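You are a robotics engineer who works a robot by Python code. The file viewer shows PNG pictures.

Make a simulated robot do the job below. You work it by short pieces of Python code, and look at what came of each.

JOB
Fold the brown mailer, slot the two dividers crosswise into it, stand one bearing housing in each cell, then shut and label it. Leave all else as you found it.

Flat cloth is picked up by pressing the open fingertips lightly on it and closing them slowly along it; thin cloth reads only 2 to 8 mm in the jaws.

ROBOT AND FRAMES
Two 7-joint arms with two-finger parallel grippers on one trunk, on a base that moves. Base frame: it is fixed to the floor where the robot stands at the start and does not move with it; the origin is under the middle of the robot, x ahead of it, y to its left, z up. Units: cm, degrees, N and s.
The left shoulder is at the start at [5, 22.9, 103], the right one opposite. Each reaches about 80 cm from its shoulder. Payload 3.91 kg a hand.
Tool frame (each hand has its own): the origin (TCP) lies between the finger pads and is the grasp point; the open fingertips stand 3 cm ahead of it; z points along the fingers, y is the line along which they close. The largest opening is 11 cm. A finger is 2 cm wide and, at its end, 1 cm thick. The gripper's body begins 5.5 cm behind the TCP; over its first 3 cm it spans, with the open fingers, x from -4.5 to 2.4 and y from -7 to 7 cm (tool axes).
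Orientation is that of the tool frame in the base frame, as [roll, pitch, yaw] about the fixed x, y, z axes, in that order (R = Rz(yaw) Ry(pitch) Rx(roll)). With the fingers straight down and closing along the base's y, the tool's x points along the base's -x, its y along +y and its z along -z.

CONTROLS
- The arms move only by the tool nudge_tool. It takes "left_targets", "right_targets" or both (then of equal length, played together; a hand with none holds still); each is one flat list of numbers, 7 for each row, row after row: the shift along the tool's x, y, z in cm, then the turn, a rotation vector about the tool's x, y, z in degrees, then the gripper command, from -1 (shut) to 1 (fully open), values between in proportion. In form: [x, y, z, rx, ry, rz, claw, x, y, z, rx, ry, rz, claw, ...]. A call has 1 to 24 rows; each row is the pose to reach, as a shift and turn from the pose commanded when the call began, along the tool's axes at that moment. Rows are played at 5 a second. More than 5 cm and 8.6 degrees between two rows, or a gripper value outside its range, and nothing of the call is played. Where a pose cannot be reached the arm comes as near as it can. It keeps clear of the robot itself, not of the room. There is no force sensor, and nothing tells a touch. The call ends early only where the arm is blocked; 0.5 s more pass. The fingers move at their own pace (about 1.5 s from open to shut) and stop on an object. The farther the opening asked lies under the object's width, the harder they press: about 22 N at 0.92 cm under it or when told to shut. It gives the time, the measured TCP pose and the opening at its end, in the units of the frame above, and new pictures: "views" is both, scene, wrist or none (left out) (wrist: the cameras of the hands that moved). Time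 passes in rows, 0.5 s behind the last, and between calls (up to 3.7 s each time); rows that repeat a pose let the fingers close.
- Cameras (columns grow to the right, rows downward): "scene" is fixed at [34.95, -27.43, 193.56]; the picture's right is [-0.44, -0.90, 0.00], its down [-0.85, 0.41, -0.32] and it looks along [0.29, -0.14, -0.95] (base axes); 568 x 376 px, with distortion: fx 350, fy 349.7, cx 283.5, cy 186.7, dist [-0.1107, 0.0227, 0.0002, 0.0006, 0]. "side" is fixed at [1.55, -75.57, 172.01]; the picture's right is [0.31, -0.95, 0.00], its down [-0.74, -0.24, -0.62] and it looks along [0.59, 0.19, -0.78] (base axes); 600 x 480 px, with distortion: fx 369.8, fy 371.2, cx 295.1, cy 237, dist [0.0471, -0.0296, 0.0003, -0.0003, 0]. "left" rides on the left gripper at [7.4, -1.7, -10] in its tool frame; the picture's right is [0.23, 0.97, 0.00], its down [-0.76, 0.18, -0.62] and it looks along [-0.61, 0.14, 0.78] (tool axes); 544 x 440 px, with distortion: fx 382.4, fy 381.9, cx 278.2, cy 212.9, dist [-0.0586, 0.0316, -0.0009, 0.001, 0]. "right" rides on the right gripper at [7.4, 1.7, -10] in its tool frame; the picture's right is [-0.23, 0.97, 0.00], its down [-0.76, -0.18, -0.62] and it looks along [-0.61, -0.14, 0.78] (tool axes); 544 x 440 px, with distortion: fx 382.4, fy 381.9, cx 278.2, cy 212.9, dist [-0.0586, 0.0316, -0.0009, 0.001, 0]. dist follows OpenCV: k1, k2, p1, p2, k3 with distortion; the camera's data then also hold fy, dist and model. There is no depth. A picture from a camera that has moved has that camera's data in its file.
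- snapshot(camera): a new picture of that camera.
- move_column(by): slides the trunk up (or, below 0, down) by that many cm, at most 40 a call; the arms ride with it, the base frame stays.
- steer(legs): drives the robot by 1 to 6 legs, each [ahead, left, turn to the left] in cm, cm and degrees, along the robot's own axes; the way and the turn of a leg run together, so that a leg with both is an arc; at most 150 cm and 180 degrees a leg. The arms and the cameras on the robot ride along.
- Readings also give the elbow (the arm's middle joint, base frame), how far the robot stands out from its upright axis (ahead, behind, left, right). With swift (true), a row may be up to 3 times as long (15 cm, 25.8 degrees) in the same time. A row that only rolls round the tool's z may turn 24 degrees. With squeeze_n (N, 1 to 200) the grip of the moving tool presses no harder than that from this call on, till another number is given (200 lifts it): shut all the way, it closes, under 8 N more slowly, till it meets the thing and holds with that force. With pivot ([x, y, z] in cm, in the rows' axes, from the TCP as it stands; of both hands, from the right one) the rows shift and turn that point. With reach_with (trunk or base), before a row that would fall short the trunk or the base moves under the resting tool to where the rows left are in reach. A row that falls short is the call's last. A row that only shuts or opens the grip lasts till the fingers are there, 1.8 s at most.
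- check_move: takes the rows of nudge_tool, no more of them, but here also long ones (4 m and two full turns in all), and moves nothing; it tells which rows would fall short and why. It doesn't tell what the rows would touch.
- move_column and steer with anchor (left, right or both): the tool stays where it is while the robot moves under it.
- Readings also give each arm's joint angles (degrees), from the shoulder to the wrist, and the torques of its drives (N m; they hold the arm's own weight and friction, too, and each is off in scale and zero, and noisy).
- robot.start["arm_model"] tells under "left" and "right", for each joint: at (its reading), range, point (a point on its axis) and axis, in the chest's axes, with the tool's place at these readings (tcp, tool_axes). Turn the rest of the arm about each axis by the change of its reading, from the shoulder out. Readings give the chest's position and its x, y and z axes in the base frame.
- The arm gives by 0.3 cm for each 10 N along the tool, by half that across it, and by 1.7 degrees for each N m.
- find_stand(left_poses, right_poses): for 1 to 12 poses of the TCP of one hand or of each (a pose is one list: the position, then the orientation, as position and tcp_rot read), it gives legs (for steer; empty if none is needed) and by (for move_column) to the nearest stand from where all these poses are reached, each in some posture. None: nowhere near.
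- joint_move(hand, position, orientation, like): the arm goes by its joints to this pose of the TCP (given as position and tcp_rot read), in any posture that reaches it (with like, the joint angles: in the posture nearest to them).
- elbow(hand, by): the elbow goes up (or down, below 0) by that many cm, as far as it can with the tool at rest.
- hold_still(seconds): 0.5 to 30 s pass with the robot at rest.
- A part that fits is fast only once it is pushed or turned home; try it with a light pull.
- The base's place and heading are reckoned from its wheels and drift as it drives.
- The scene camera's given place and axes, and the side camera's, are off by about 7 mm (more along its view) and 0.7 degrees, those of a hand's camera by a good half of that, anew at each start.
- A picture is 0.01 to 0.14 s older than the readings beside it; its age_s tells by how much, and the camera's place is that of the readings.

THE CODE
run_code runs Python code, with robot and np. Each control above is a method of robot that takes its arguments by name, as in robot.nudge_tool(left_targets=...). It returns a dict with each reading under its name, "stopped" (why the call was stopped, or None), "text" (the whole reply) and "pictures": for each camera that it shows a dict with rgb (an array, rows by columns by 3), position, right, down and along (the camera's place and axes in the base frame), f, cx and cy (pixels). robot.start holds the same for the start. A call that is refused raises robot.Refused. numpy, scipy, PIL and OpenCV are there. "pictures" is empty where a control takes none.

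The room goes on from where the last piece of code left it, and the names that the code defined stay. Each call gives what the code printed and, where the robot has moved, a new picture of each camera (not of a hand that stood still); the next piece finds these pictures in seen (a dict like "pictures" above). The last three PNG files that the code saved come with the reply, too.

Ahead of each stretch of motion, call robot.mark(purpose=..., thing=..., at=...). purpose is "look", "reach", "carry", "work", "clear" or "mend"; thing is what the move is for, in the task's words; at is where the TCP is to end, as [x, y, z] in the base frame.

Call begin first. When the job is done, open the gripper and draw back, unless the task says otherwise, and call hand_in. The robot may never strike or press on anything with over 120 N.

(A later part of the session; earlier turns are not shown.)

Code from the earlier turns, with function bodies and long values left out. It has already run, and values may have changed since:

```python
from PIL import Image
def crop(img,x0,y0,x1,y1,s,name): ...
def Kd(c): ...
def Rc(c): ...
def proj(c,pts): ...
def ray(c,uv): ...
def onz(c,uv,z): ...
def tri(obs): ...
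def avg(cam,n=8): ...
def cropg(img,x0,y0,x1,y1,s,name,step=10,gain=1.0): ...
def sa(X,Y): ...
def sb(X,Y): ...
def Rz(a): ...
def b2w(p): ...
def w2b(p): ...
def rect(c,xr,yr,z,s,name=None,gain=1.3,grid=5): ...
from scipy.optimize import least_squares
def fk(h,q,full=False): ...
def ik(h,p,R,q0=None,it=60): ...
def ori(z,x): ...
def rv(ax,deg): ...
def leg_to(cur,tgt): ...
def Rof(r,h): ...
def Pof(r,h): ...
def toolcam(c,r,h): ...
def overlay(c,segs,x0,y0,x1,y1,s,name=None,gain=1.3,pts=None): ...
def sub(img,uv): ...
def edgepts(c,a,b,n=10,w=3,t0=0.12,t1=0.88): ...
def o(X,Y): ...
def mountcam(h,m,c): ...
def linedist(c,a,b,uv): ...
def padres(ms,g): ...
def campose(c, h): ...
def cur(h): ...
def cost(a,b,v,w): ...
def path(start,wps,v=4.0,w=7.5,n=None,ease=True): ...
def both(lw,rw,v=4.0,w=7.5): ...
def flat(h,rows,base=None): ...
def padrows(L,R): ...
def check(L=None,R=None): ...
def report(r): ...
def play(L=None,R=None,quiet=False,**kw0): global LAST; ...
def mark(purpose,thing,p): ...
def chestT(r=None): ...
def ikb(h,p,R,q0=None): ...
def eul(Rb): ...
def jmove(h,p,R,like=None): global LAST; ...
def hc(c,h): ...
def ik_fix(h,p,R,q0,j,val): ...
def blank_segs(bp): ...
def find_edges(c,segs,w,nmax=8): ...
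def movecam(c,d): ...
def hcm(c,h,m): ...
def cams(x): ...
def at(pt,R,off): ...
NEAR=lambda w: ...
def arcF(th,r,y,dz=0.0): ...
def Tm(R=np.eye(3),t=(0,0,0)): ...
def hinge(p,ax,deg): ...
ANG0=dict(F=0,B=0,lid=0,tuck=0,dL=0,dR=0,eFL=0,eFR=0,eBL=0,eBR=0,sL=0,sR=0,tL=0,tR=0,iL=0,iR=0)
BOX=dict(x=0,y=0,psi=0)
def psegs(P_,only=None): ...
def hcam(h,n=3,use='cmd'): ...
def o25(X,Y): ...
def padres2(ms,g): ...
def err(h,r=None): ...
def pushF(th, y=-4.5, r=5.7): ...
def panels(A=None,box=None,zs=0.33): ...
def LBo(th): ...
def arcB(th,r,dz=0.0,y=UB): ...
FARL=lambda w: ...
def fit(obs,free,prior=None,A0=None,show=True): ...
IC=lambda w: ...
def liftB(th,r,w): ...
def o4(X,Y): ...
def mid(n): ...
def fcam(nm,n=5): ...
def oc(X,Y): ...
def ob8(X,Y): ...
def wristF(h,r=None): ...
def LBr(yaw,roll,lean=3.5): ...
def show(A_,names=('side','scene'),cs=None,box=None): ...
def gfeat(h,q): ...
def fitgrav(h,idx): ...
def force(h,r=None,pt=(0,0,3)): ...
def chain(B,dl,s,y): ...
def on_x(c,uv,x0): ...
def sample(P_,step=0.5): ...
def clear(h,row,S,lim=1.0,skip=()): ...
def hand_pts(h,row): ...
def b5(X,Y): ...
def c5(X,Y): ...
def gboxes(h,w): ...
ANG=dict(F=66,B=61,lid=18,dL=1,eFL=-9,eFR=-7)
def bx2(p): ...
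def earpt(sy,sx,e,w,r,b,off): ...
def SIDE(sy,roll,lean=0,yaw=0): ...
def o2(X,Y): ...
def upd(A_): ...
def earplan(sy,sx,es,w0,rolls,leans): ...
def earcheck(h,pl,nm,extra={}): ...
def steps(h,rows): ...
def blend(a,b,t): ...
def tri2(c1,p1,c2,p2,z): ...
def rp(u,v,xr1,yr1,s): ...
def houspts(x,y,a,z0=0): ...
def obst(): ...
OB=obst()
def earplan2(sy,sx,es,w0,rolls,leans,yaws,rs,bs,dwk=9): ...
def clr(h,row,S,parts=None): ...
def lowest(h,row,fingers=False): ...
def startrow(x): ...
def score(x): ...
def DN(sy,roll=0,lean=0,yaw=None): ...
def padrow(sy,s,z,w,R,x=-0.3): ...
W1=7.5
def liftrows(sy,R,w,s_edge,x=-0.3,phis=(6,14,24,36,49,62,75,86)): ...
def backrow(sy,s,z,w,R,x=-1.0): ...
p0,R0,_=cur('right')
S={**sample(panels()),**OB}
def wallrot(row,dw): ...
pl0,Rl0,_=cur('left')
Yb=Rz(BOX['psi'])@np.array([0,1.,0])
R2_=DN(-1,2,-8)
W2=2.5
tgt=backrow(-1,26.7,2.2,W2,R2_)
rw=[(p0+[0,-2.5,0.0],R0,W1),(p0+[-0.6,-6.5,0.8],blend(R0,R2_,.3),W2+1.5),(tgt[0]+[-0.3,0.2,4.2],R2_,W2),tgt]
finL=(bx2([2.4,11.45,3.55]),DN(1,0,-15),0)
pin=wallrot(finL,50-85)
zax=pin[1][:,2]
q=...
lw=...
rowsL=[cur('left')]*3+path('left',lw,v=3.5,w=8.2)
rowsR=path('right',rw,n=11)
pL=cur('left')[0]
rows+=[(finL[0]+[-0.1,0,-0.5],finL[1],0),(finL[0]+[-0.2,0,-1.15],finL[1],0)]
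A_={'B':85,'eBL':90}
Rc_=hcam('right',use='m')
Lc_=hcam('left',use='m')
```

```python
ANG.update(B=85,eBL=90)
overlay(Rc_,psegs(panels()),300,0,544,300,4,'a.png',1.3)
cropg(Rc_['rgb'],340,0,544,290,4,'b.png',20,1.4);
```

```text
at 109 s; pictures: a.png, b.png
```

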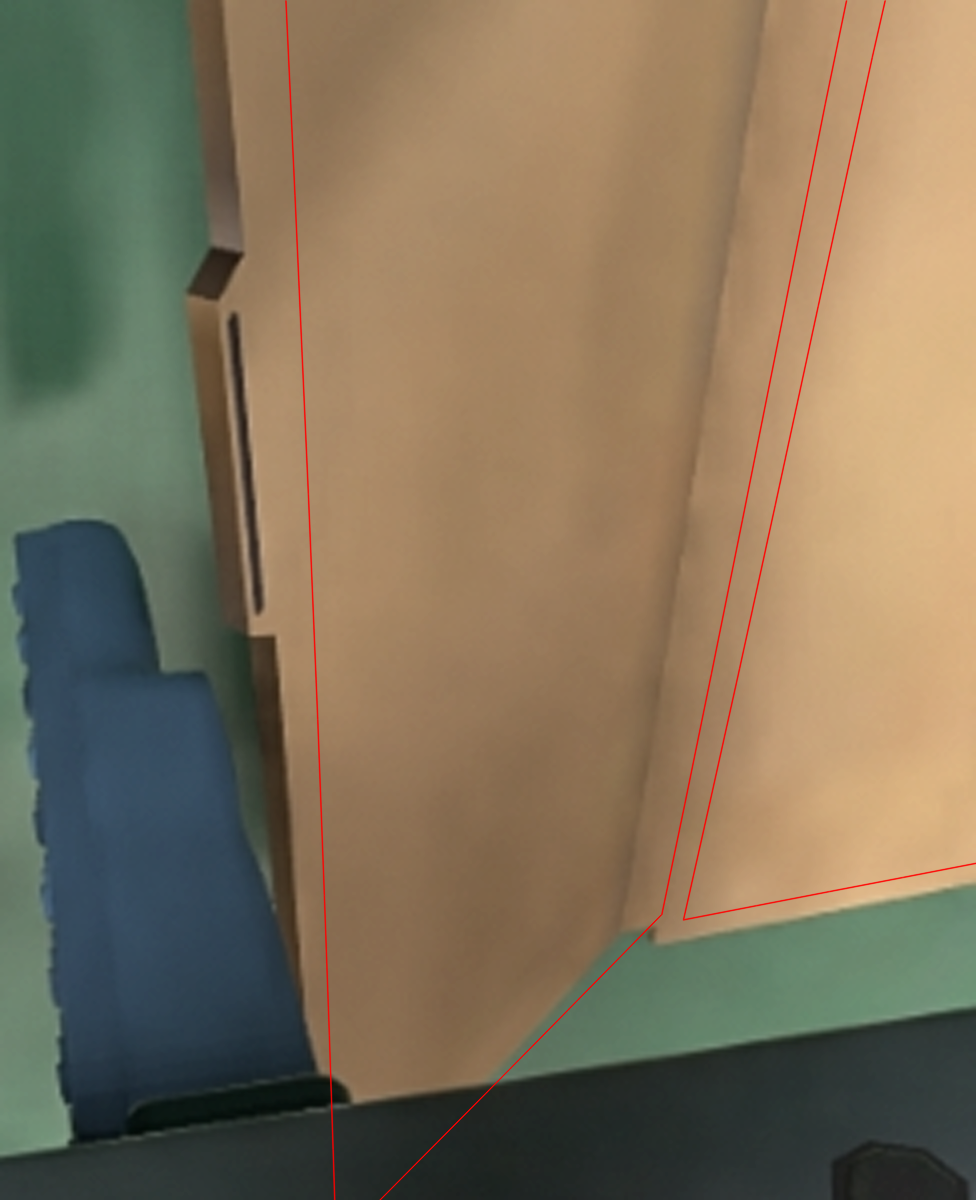

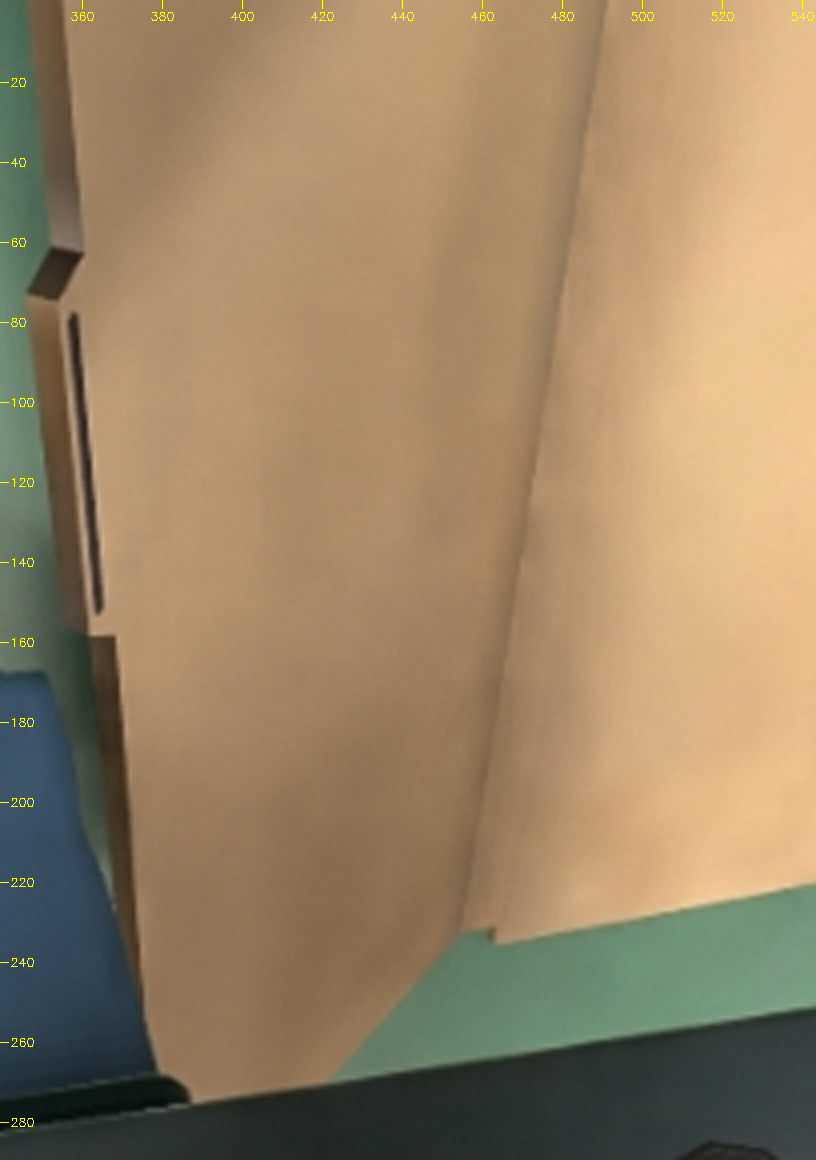

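```python
FLAT=panels({k:0 for k in ANG0},{'x':0,'y':0,'psi':0,'z':0})
def ppt(P_,n,ab,dz=0):
    """3D point of panel n at blank coords ab; dz along the inner-face normal from the inner face"""
    F_=FLAT[n][:,:2]; M=np.linalg.lstsq(np.c_[F_,np.ones(len(F_))],P_[n],rcond=None)[0]
    return np.r_[ab,1]@M+dz*np.cross(M[0],M[1])
def fit2(obs,free,prior=None,A0=None,lines=()):
    """obs: (cam,panel,(a,b[,dz]),uv[,weight]); lines: (cam,panel,ab1,ab2,uv,dz)"""
    A0=dict(A0 or {}); allv={**ANG0,**ANG,**BOX,**A0}; x0=np.array([allv.get(k,0.) for k in free],float)
    def un(x):
        d=dict(A0); d.update(zip(free,x)); return {k:v for k,v in d.items() if k in ANG0},{k:v for k,v in d.items() if k not in ANG0}
    def f(x):
        P_=panels(*un(x)); r_=[(proj(o[0],b2w(ppt(P_,o[1],o[2][:2],o[2][2] if len(o[2])>2 else 0)))[0]-o[3])*(o[4] if len(o)>4 else 1) for o in obs]
        l_=[]
        for c,n,a,b,uv,dz in lines:
            A3,B3=b2w(ppt(P_,n,a,dz)),b2w(ppt(P_,n,b,dz)); nn=np.cross(A3-c['position'],B3-c['position']); nn/=np.linalg.norm(nn)
            d=np.array(ray(c,uv)).ravel()[-3:]; l_.append(c['f']*nn@d/np.linalg.norm(d))
        return np.r_[np.concatenate(r_) if r_ else [],l_,(x-x0)/[(prior or {}).get(k,60 if k in ANG0 else 2) for k in free]]
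    s=least_squares(f,x0,loss='soft_l1',f_scale=2); out=dict(zip(free,s.x.round(2).tolist()))
    print(out,'res',np.linalg.norm(s.fun[:2*len(obs)].reshape(-1,2),axis=1).round(1),s.fun[2*len(obs):2*len(obs)+len(lines)].round(1))
    return out
obs=[(Rc_,'sR',(8.52,-19.1),(463.5,235.5)),(Rc_,'iR',(8.0,-19.7),(455,232)),(Rc_,'iR',(-6.1,-26.8),(360,62.5),0.3),(Rc_,'iR',(-2.8,-26.8),(368.5,158.5),0.3),
     (Lc_,'slotL-1',(-2.71,10.9),o2(619,54)),(Lc_,'slotL-1',(-2.71,11.37),o2(648,61)),(Lc_,'iL',(8.0,26.8),o2(1045,539))]
lines=[(Rc_,'iR',(-8,-19.7),(8,-19.7),(491,1),0),(Rc_,'iR',(-8,-19.7),(8,-19.7),(473,120),0),(Rc_,'iR',(-8,-26.8),(8,-26.8),(356,1),0),(Rc_,'iR',(-8,-26.8),(8,-26.8),(376,250),0)]
A_=fit2(obs,['x','y','psi','tR','iR'],A0={'tR':5,'iR':32},lines=lines)
```

```text
{'x': -13.69, 'y': -1.79, 'psi': 2.12, 'tR': -15.31, 'iR': 52.76} res [3.3 2.7 0.4 0.7 2.6 1.6 1.8] [ 2.2  2.  -0.3  0.4]
at 109 s; pictures: none, as the robot has not moved
```

```python
BOX.update(x=-13.72,y=-1.75,psi=2.1); ANG.update(tR=8,iR=29)
def chain(al,ph,t=None):
    t=(ph-al)/2.5 if t is None else t; f=lambda a: np.array([np.cos(np.radians(a)),np.sin(np.radians(a))])
    B=np.array([11.75,0.2])+7.35*f(al); C=B+0.6*f(al+t); return B,C,f(ph),t
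def rollrows(sy,R,seq,x=-1.0,d=5.2):
    out=[]
    for al,ph,w in seq:
        B,C,u,t=chain(al,ph)
        if ph<90: E=C+7.1*u; s,z=E[0]+0.12,E[1]-2.3
        else: c=C+d*u+0.625*np.array([u[1],-u[0]]); s,z=c[0]-0.5,c[1]-0.5+0.1
        out.append((backrow(sy,s,z,w,R,x),{'s'+'LR'[sy<0]:al,'t'+'LR'[sy<0]:t,'i'+'LR'[sy<0]:ph-al-t}))
    return out
R2_=DN(-1,2,-8)
seq=[(0,37,2.5),(1,50,2.5),(3,65,2.9),(6,80,3.3),(10,93,3.7),(18,104,4.1),(28,116,4.5),(40,128,4.9),(52,140,5.3),(64,152,5.7),(75,164,6.1),(83,174,6.4),(87,180,6.4)]
rr=rollrows(-1,R2_,seq)
HL=hand_pts('left',cur('left'))
for row,a in rr:
    S={**sample(panels(a)),**OB,'L':HL}
    print(a['sR'],row[0].round(1),round(ikb('right',row[0],row[1])[4]),clear('right',row,S,3.0))
print(steps('right',[r_ for r_,_ in rr]))
```

```text
0 [-14.1 -29.6   5.3] 26 f+/iR:0.1
1 [-14.2 -28.4   6.6] 25 f+/iR:0.2
3 [-14.2 -27.    7.9] 25 f+/iR:0.1
6 [-14.3 -25.4   8.9] 24 f+/iR:0.2
10 [-14.3 -24.    9.6] 24 f+/iR:0.2
18 [-14.4 -22.8  10.7] 24 f+/iR:0.1
28 [-14.4 -21.4  11.6] 24 f+/iR:0.1
40 [-14.5 -19.6  12.5] 24 f+/eFR:2.9 f+/iR:0.1
52 [-14.5 -17.7  12.9] 25 f+/eFR:2.2 f+/iR:0.1
64 [-14.6 -15.8  12.9] 25 f+/eFR:2.4 f+/iR:0.1 f-/iR:3.0
75 [-14.7 -14.   12.4] 25 f-/sR:2.4 f+/iR:0.1 f-/iR:2.2
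83 [-14.7 -12.8  11.7] 26 f-/eFR:2.2 f-/eBR:3.0 f-/sR:1.8 f+/iR:0.2 f-/iR:1.8
87 [-14.7 -12.1  11.1] 26 f-/eFR:1.5 f-/eBR:2.2 f-/sR:1.5 f+/iR:0.2 f-/iR:1.6
[(1.3, 0.9), (1.8, 0.0), (1.9, 0.0), (1.9, 0.0), (1.6, 0.0), (1.5, 0.0), (1.8, 0.0), (2.0, 0.0), (1.9, 0.0), (1.9, 0.0), (1.8, 0.0), (1.4, 0.0), (0.8, 0.0)]
at 109 s; pictures: none, as the robot has not moved
```

```python
seq=[(0,37,2.5),(1,50,2.5),(3,65,2.9),(6,80,3.3),(10,93,3.7),(18,104,4.1),(28,116,4.5),(40,128,4.9),(52,140,5.3),(64,152,5.7),(75,164,6.1),(83,174,6.1),(87,180,6.1)]
rr=rollrows(-1,R2_,seq); rows=[r_ for r_,_ in rr]
pL,RL_,_=cur('left'); rowsL=[(pL+[0,0,-0.25],RL_,0),(pL+[-0.05,0,-0.5],RL_,0)]
mark('work','brown mailer: roll the right side wall up and over the ears',rows[-1][0])
r=play(L=rowsL,R=rows)
print(force('left'),force('right',pt=(0,3.5,3)))
A_=rr[-1][1]
Dc=fcam('side'); Sc=fcam('scene'); show(A_)
Rc_=hcam('right',use='m'); overlay(Rc_,psegs(panels(A_)),0,0,544,440,2,'a.png',1.3);
```

```text
left at [-12.     9.82   3.44] err [ 0.2  -0.16  1.54] rot err [-0.2 -0.8  0.3] w 0.23 q [98.1, 31.1, -106.5, 114.1, 75.3, -74.5, 87.1] tq [0.85, -2.65, -2.97, 2.15, 1.6, 0.45, 0.05] elbow [-23.  38.  29.]
right at [-14.84 -12.04  11.52] err [-0.09 -0.04  0.38] rot err [ 0.  -0.3 -0.1] w 6.02 q [102.2, 42.7, -94.6, 118.8, 92.3, -84.8, 74.2] tq [8.46, -1.76, 3.36, -0.02, 0.35, 1.01, 0.03] elbow [-27. -41.  31.]
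clock 112.0 chest [-55.6   0.9  25.5] stopped: None
[ 1.   2.5 28.9] [-0.4 -6.3  8.7]
at 112 s; pictures: scene, right, side, b.png, c.png, a.png
```

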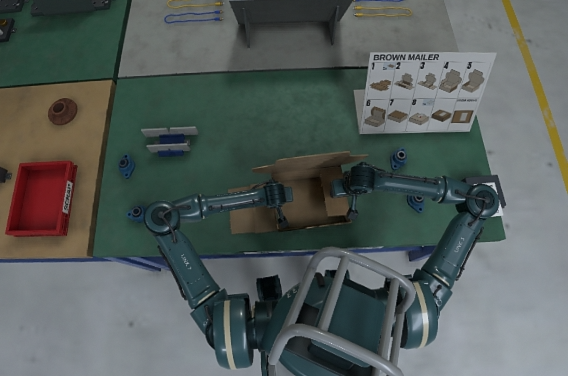

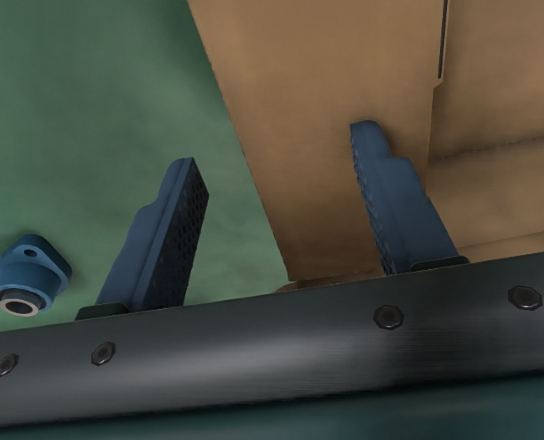

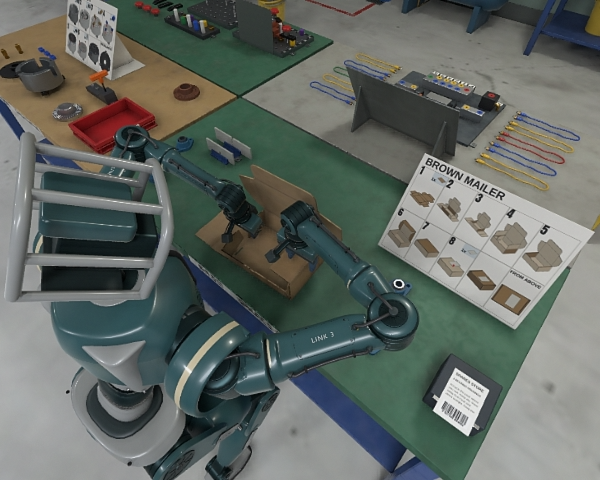

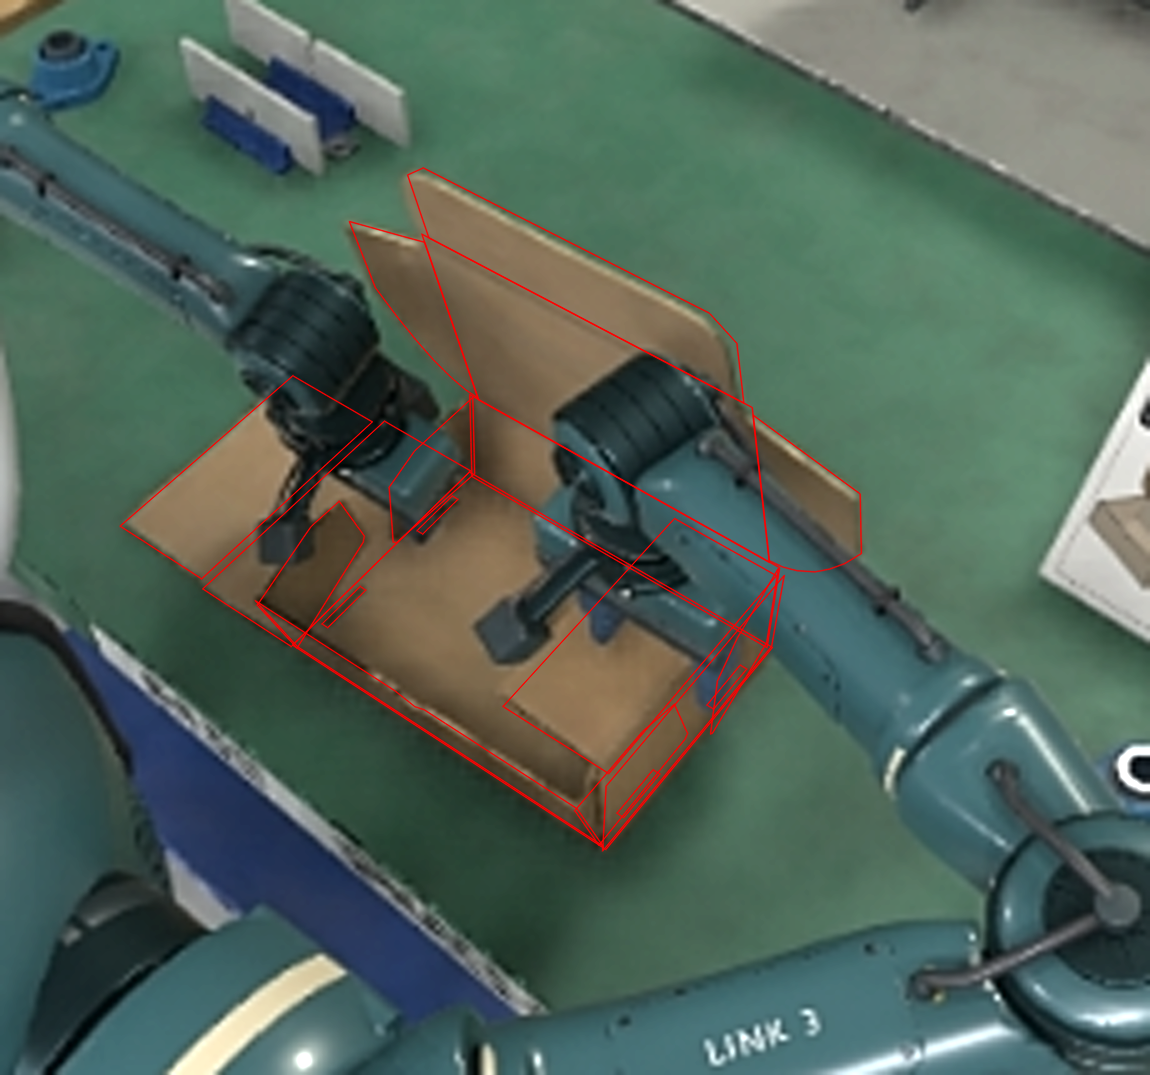

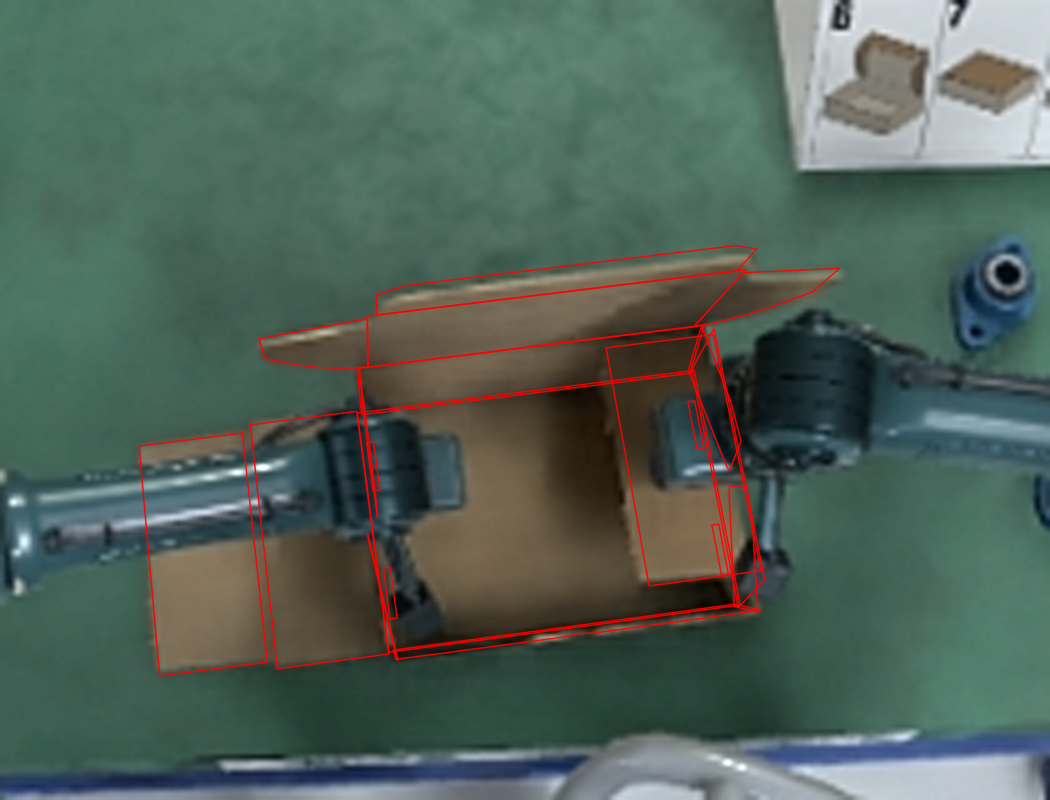

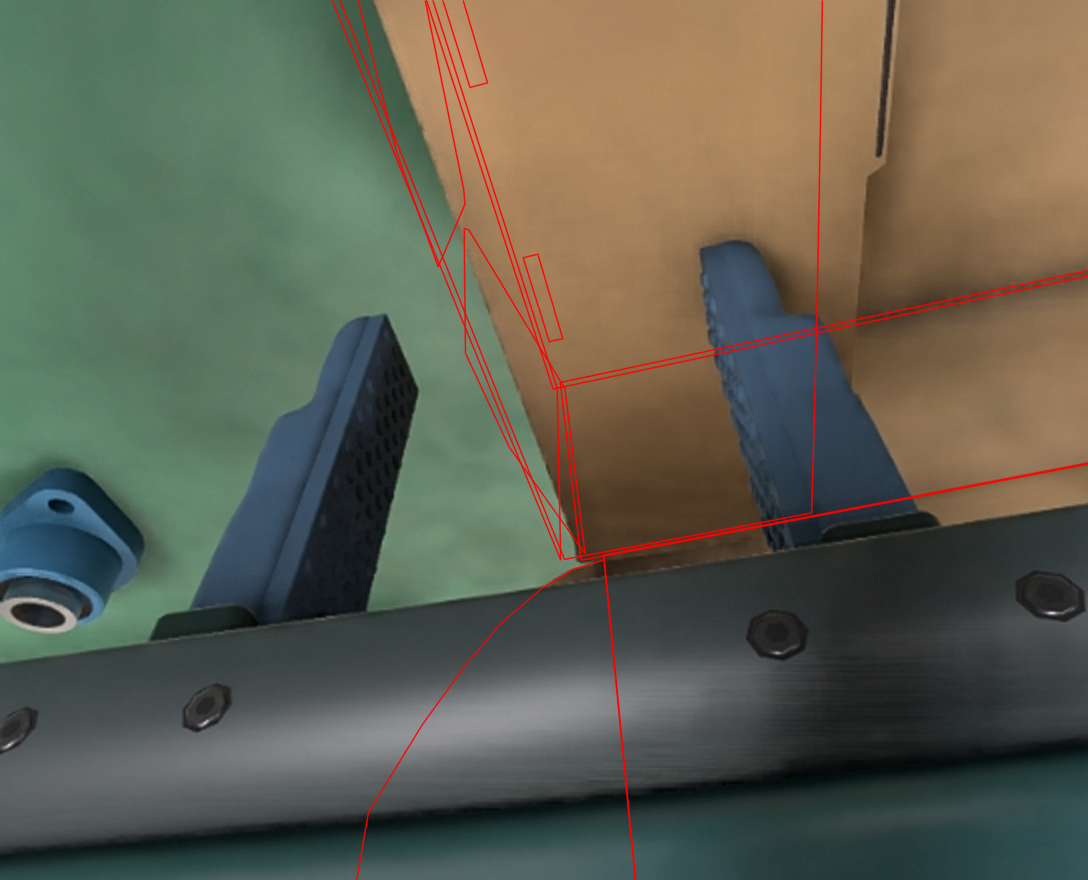

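```python
Dc=fcam('side',12); Sc=fcam('scene',12)
a=overlay(Dc,[],250,230,330,310,11,None,1.9)
b=overlay(Sc,[],295,155,375,235,11,None,2.0)
Image.fromarray(np.hstack([a,b])).save('a.png')
Lc_=hcam('left',use='m'); overlay(Lc_,psegs(panels(A_)),0,0,544,440,2,'b.png',1.5);
```

```text
at 112 s; pictures: a.png, b.png
```

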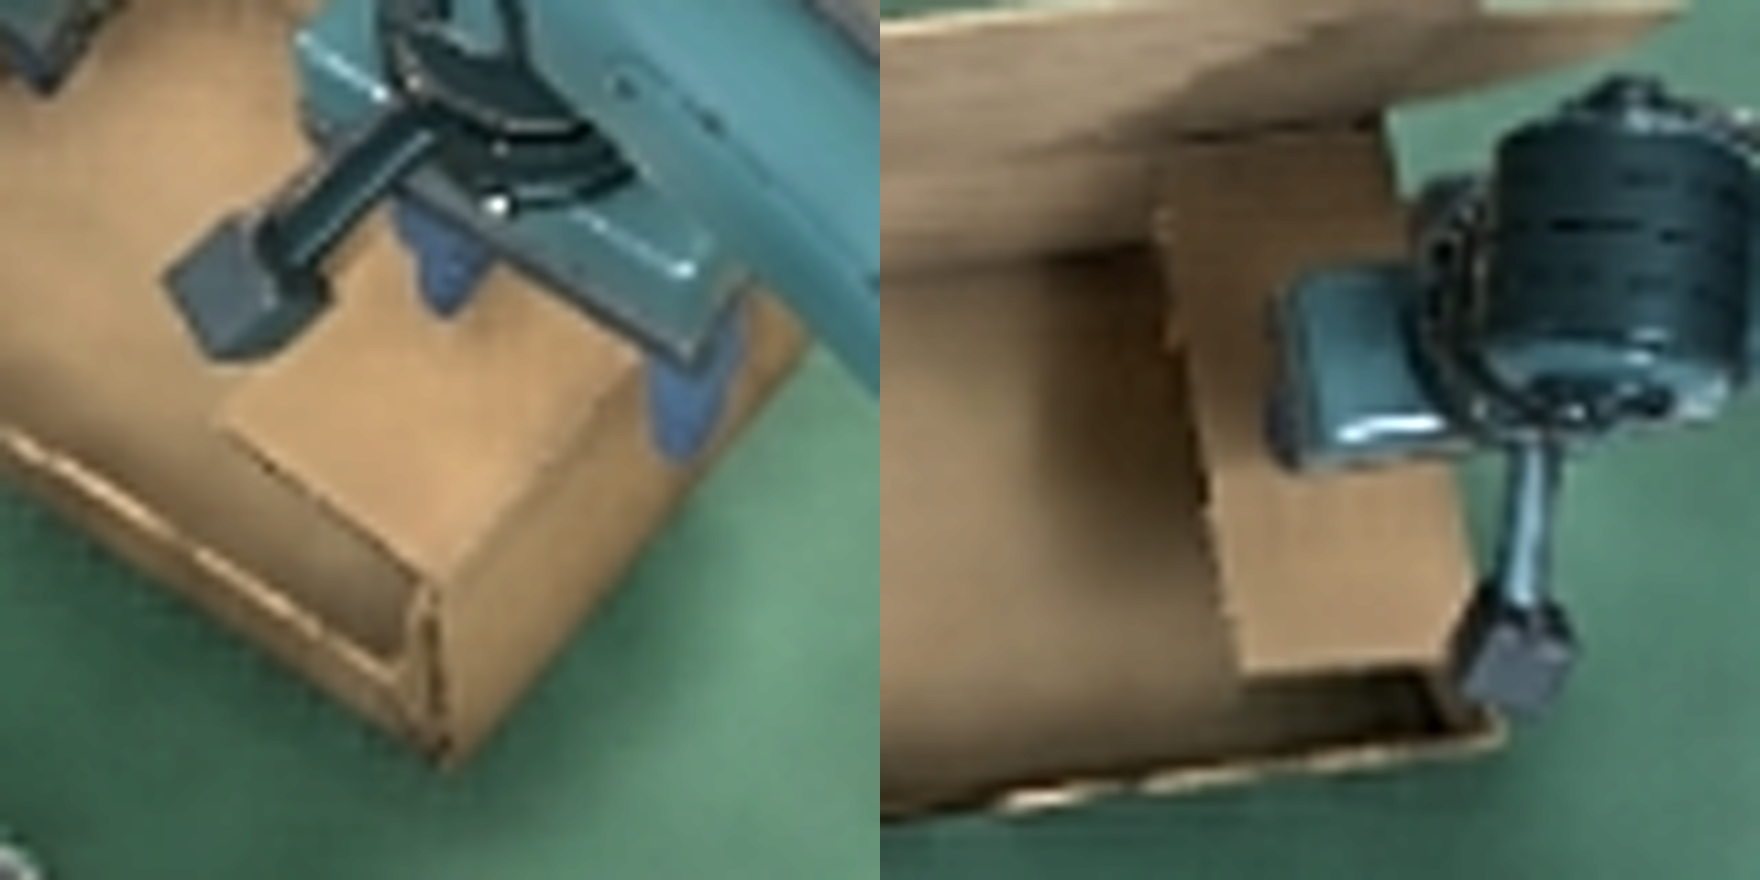

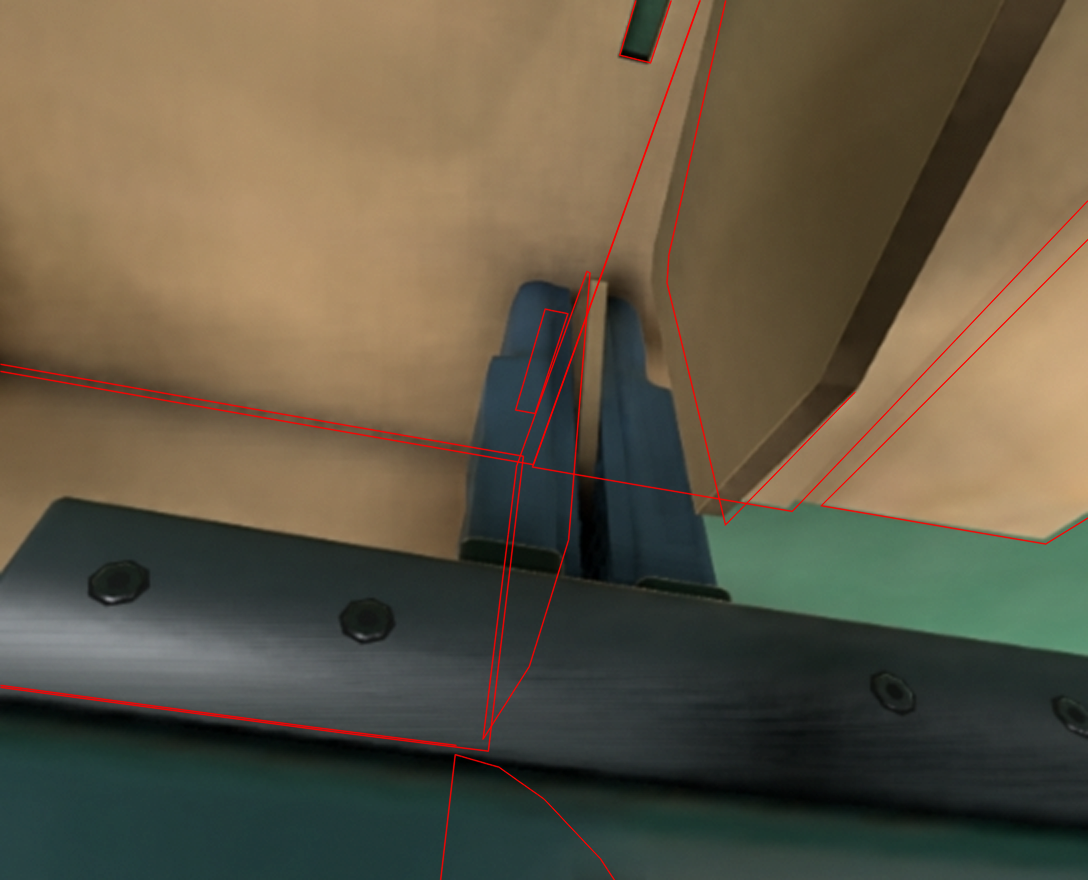

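```python
zs=lambda u,v:(250+(u+.5)/11-.5,230+(v+.5)/11-.5); zc=lambda u,v:(295+(u-880+.5)/11-.5,155+(v+.5)/11-.5)
obs=[(Dc,'iR',(-8,-26.8,-0.25),zs(215,418)),(Sc,'iR',(-8,-26.8,-0.25),zc(1245,672)),(Dc,'iR',(-8,-19.7,-0.25),zs(432,578)),
     (Dc,'F',(-15.65,-11.45,-0.12),zs(398,668)),(Sc,'F',(-15.65,-11.45,-0.12),zc(1497,735)),(Dc,'sR',(-8.52,-11.75,-0.25),zs(450,768)),
     (Rc_,'iR',(-2.8,-26.8,-0.25),o2(867,177),0.4),(Rc_,'iR',(8.0,-19.7,-0.25),o2(580,562),0.4),
     (Lc_,'slotL-1',(-2.71,10.9),o2(619,55),.5),(Lc_,'iL',(8.0,26.8),o2(1045,541),.5)]
lines=[(Dc,'eFR',(-15.4,-11.45),(-15.05,-17),zs(422,592),-0.12),(Sc,'eFR',(-15.4,-11.45),(-15.05,-17),zc(1440,680),-0.12),(Rc_,'iR',(-8,-19.6),(8,-19.6),o2(376,2),-0.25),(Rc_,'iR',(-8,-26.8),(8,-26.8),o2(853,375),-0.25)]
A2=fit2(obs,['x','y','psi','sR','tR','iR','F','eFR'],A0={**A_,'eFR':110},lines=lines,prior={'x':.3,'y':.3,'psi':.6})
a={k:v for k,v in A2.items() if k in ANG0}; b={k:v for k,v in A2.items() if k not in ANG0}; sg=psegs(panels(a,b))
Image.fromarray(np.hstack([overlay(Dc,sg,250,230,330,310,11,None,1.9),overlay(Sc,sg,295,155,375,235,11,None,2.0)])).save('a.png')
overlay(Rc_,sg,0,0,544,440,2,'b.png',1.3)
P_=panels(a,b); print(P_['eFR'].round(2),P_['iR'].round(2))
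```

```text
{'x': -13.71, 'y': -1.75, 'psi': 2.05, 'sR': 90.95, 'tR': 47.8, 'iR': 36.23, 'F': 76.5, 'eFR': 119.74} res [1.  0.7 0.8 0.3 1.  0.8 0.2 1.1 0.4 0.9] [ 1.4 -1.8 -0.5  0.3]
[[-21.82 -13.38   0.43]
 [-15.5   -9.36   1.98]
 [-15.32  -9.21   2.33]
 [-16.47  -9.25   7.1 ]
 [-18.73 -10.52   7.78]
 [-23.39 -13.44   6.99]] [[-21.31 -13.19   7.82]
 [-21.56  -6.13   8.44]
 [ -5.57  -5.55   8.44]
 [ -5.32 -12.62   7.82]]
at 112 s; pictures: a.png, b.png
```

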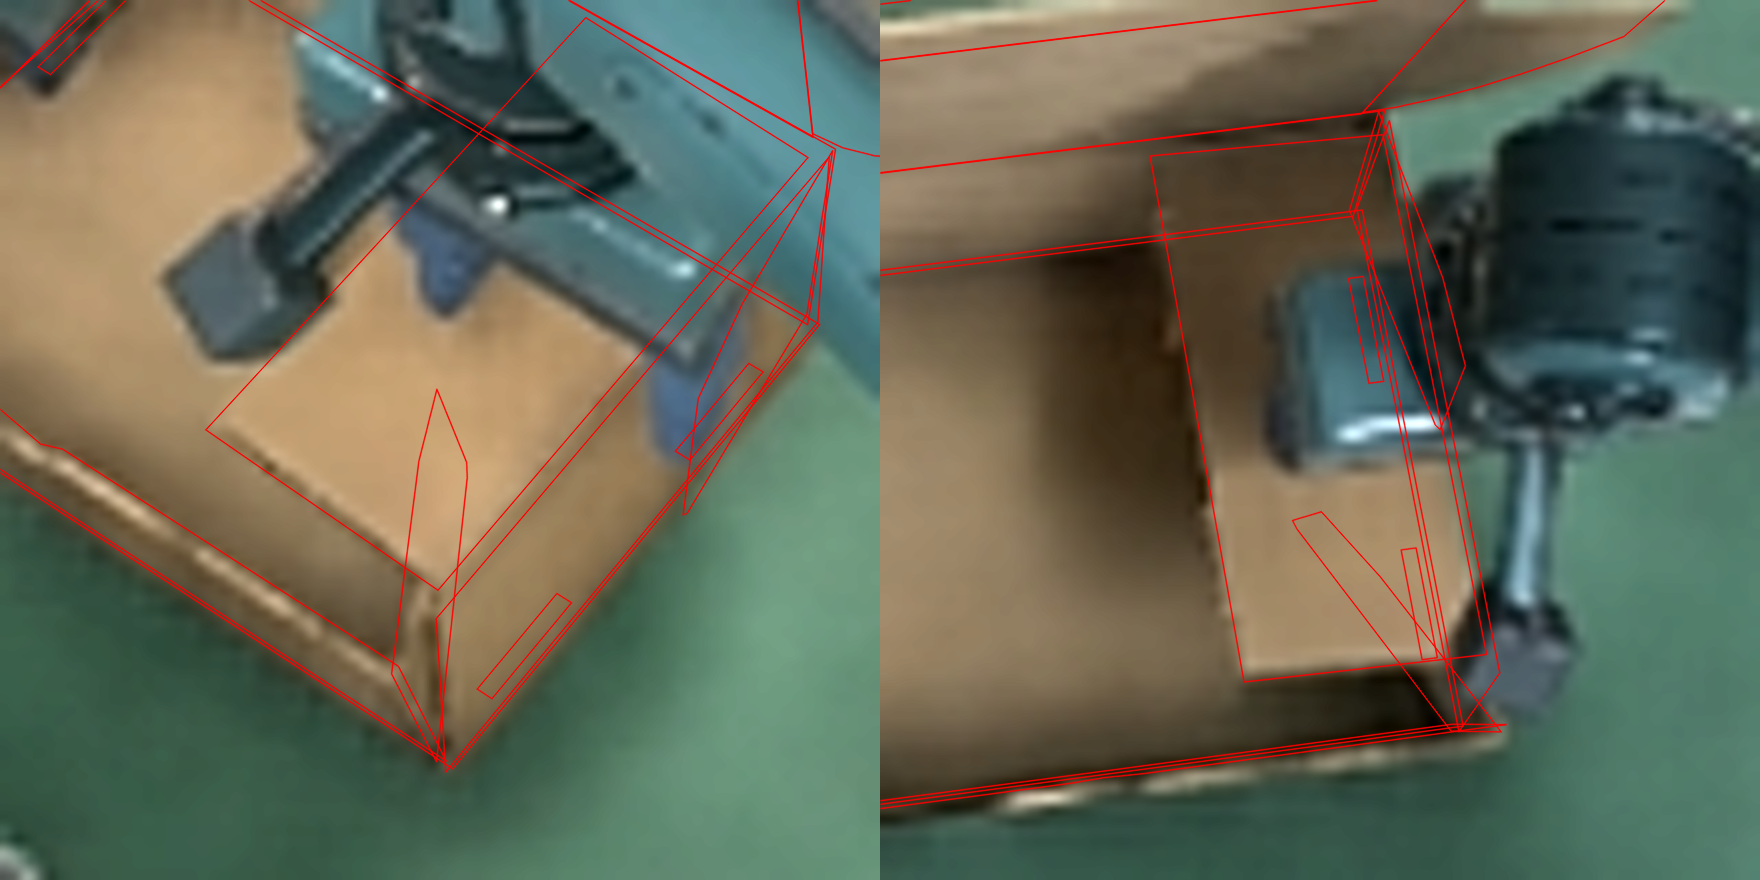

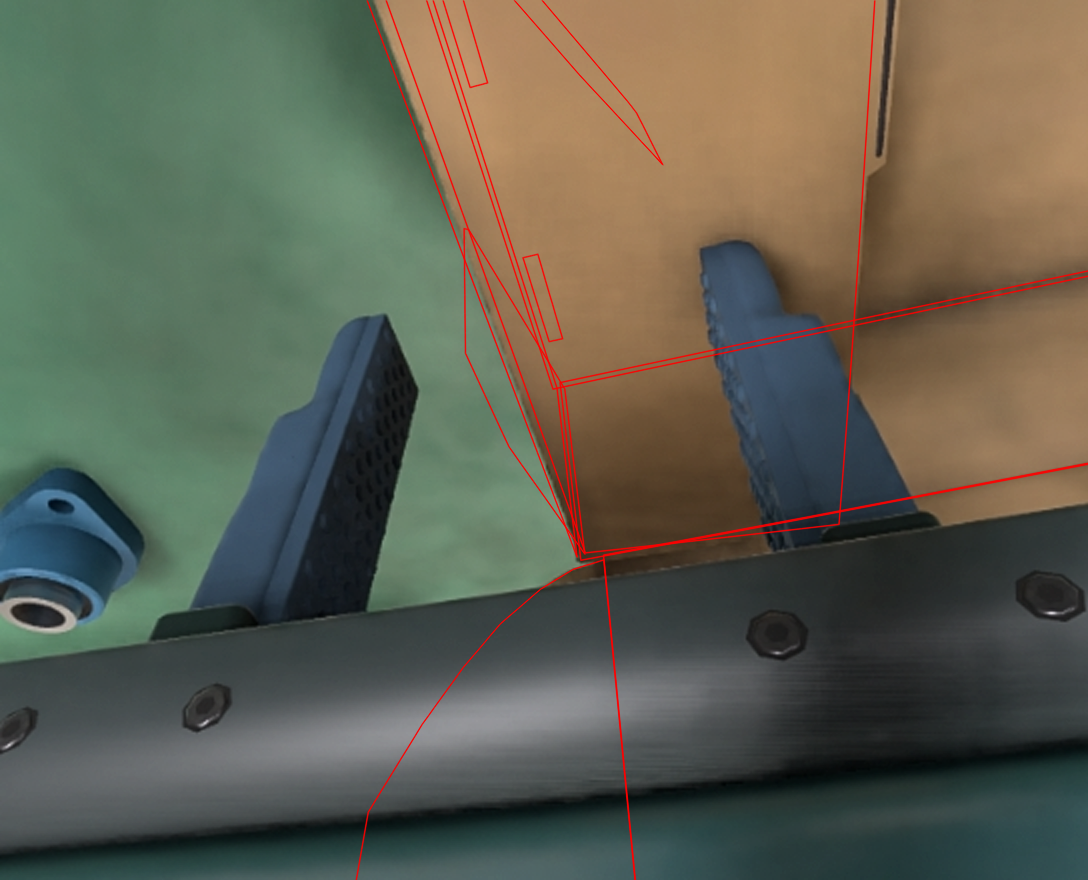

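```python
BOX.update(x=-13.71,y=-1.75,psi=2.05); ANG.update(sR=90.5,tR=48,iR=36,F=76,eFR=118,eBR=90)
def downrow(sy,ph,d=4.3,so=11.95,x=-1.0,lean=-8,roll=None,dz=0):
    t=np.interp(ph,[175,270],[48,90]); B,C,u,_=chain(90.5,ph,t); Pp=C+d*u+0.125*np.array([u[1],-u[0]])
    R=DN(sy,np.interp(ph,[180,230],[2,0]) if roll is None else roll,lean); w=so-Pp[0]
    return (at(bx2([x,sy*Pp[0],Pp[1]+0.12+dz]),R,[0,-sy*w/2,3.05]),R,w)
for ph in (175,182,188,195,205,220,235,250,262,270): row=downrow(-1,ph); print(ph,row[0].round(2),round(row[2],2))
print(cur('right')[0])
rows=[downrow(-1,183,so=12.7),downrow(-1,189,so=12.4),downrow(-1,194,so=12.15)]
mark('work','brown mailer: fold the right inner wall down',rows[-1][0])
r=play(R=rows)
print(force('left'),force('right',pt=(0,2.7,3)))
A_={'tR':56,'iR':47}
Dc=fcam('side',8); Sc=fcam('scene',8); sg=psegs(panels(A_))
Image.fromarray(np.hstack([overlay(Dc,[],250,230,330,310,11,None,1.9),overlay(Sc,[],295,155,375,235,11,None,2.0)])).save('a.png')
Rc_=hcam('right',use='m'); overlay(Rc_,sg,0,0,544,440,2,'b.png',1.3);
```

```text
175 [-14.78 -11.36  11.5 ] 4.99
182 [-14.78 -11.33  10.95] 5.04
188 [-14.78 -11.32  10.49] 5.03
195 [-14.78 -11.34   9.96] 4.96
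205 [-14.78 -11.43   9.23] 4.74
220 [-14.78 -11.67   8.23] 4.2
235 [-14.77 -12.04   7.39] 3.41
250 [-14.75 -12.52   6.78] 2.45
262 [-14.73 -12.95   6.48] 1.59
270 [-14.72 -13.25   6.38] 0.99
[-14.75002954 -11.99605144  11.14141371]
left at [-12.     9.82   3.44] err [ 0.2  -0.16  1.54] rot err [-0.2 -0.8  0.3] w 0.23 q [98.1, 31.1, -106.5, 113.9, 75.4, -74.5, 87.0] tq [0.61, -2.56, -2.88, 2.42, 1.85, 0.33, -0.02] elbow [-23.  38.  29.]
right at [-14.87 -11.61  11.2 ] err [-0.09 -0.17  1.17] rot err [ 1.  -0.3 -0. ] w 5.11 q [101.5, 41.9, -94.5, 118.5, 91.8, -84.2, 74.8] tq [3.25, -2.45, -1.17, 0.22, -0.08, 0.8, -0.02] elbow [-26. -41.  30.]
clock 113.2 chest [-55.8   0.8  25.5] stopped: None
[ 2.5  2.1 27.9] [-4.1 -7.5 24.9]
at 113 s; pictures: scene, right, side, a.png, b.png
```

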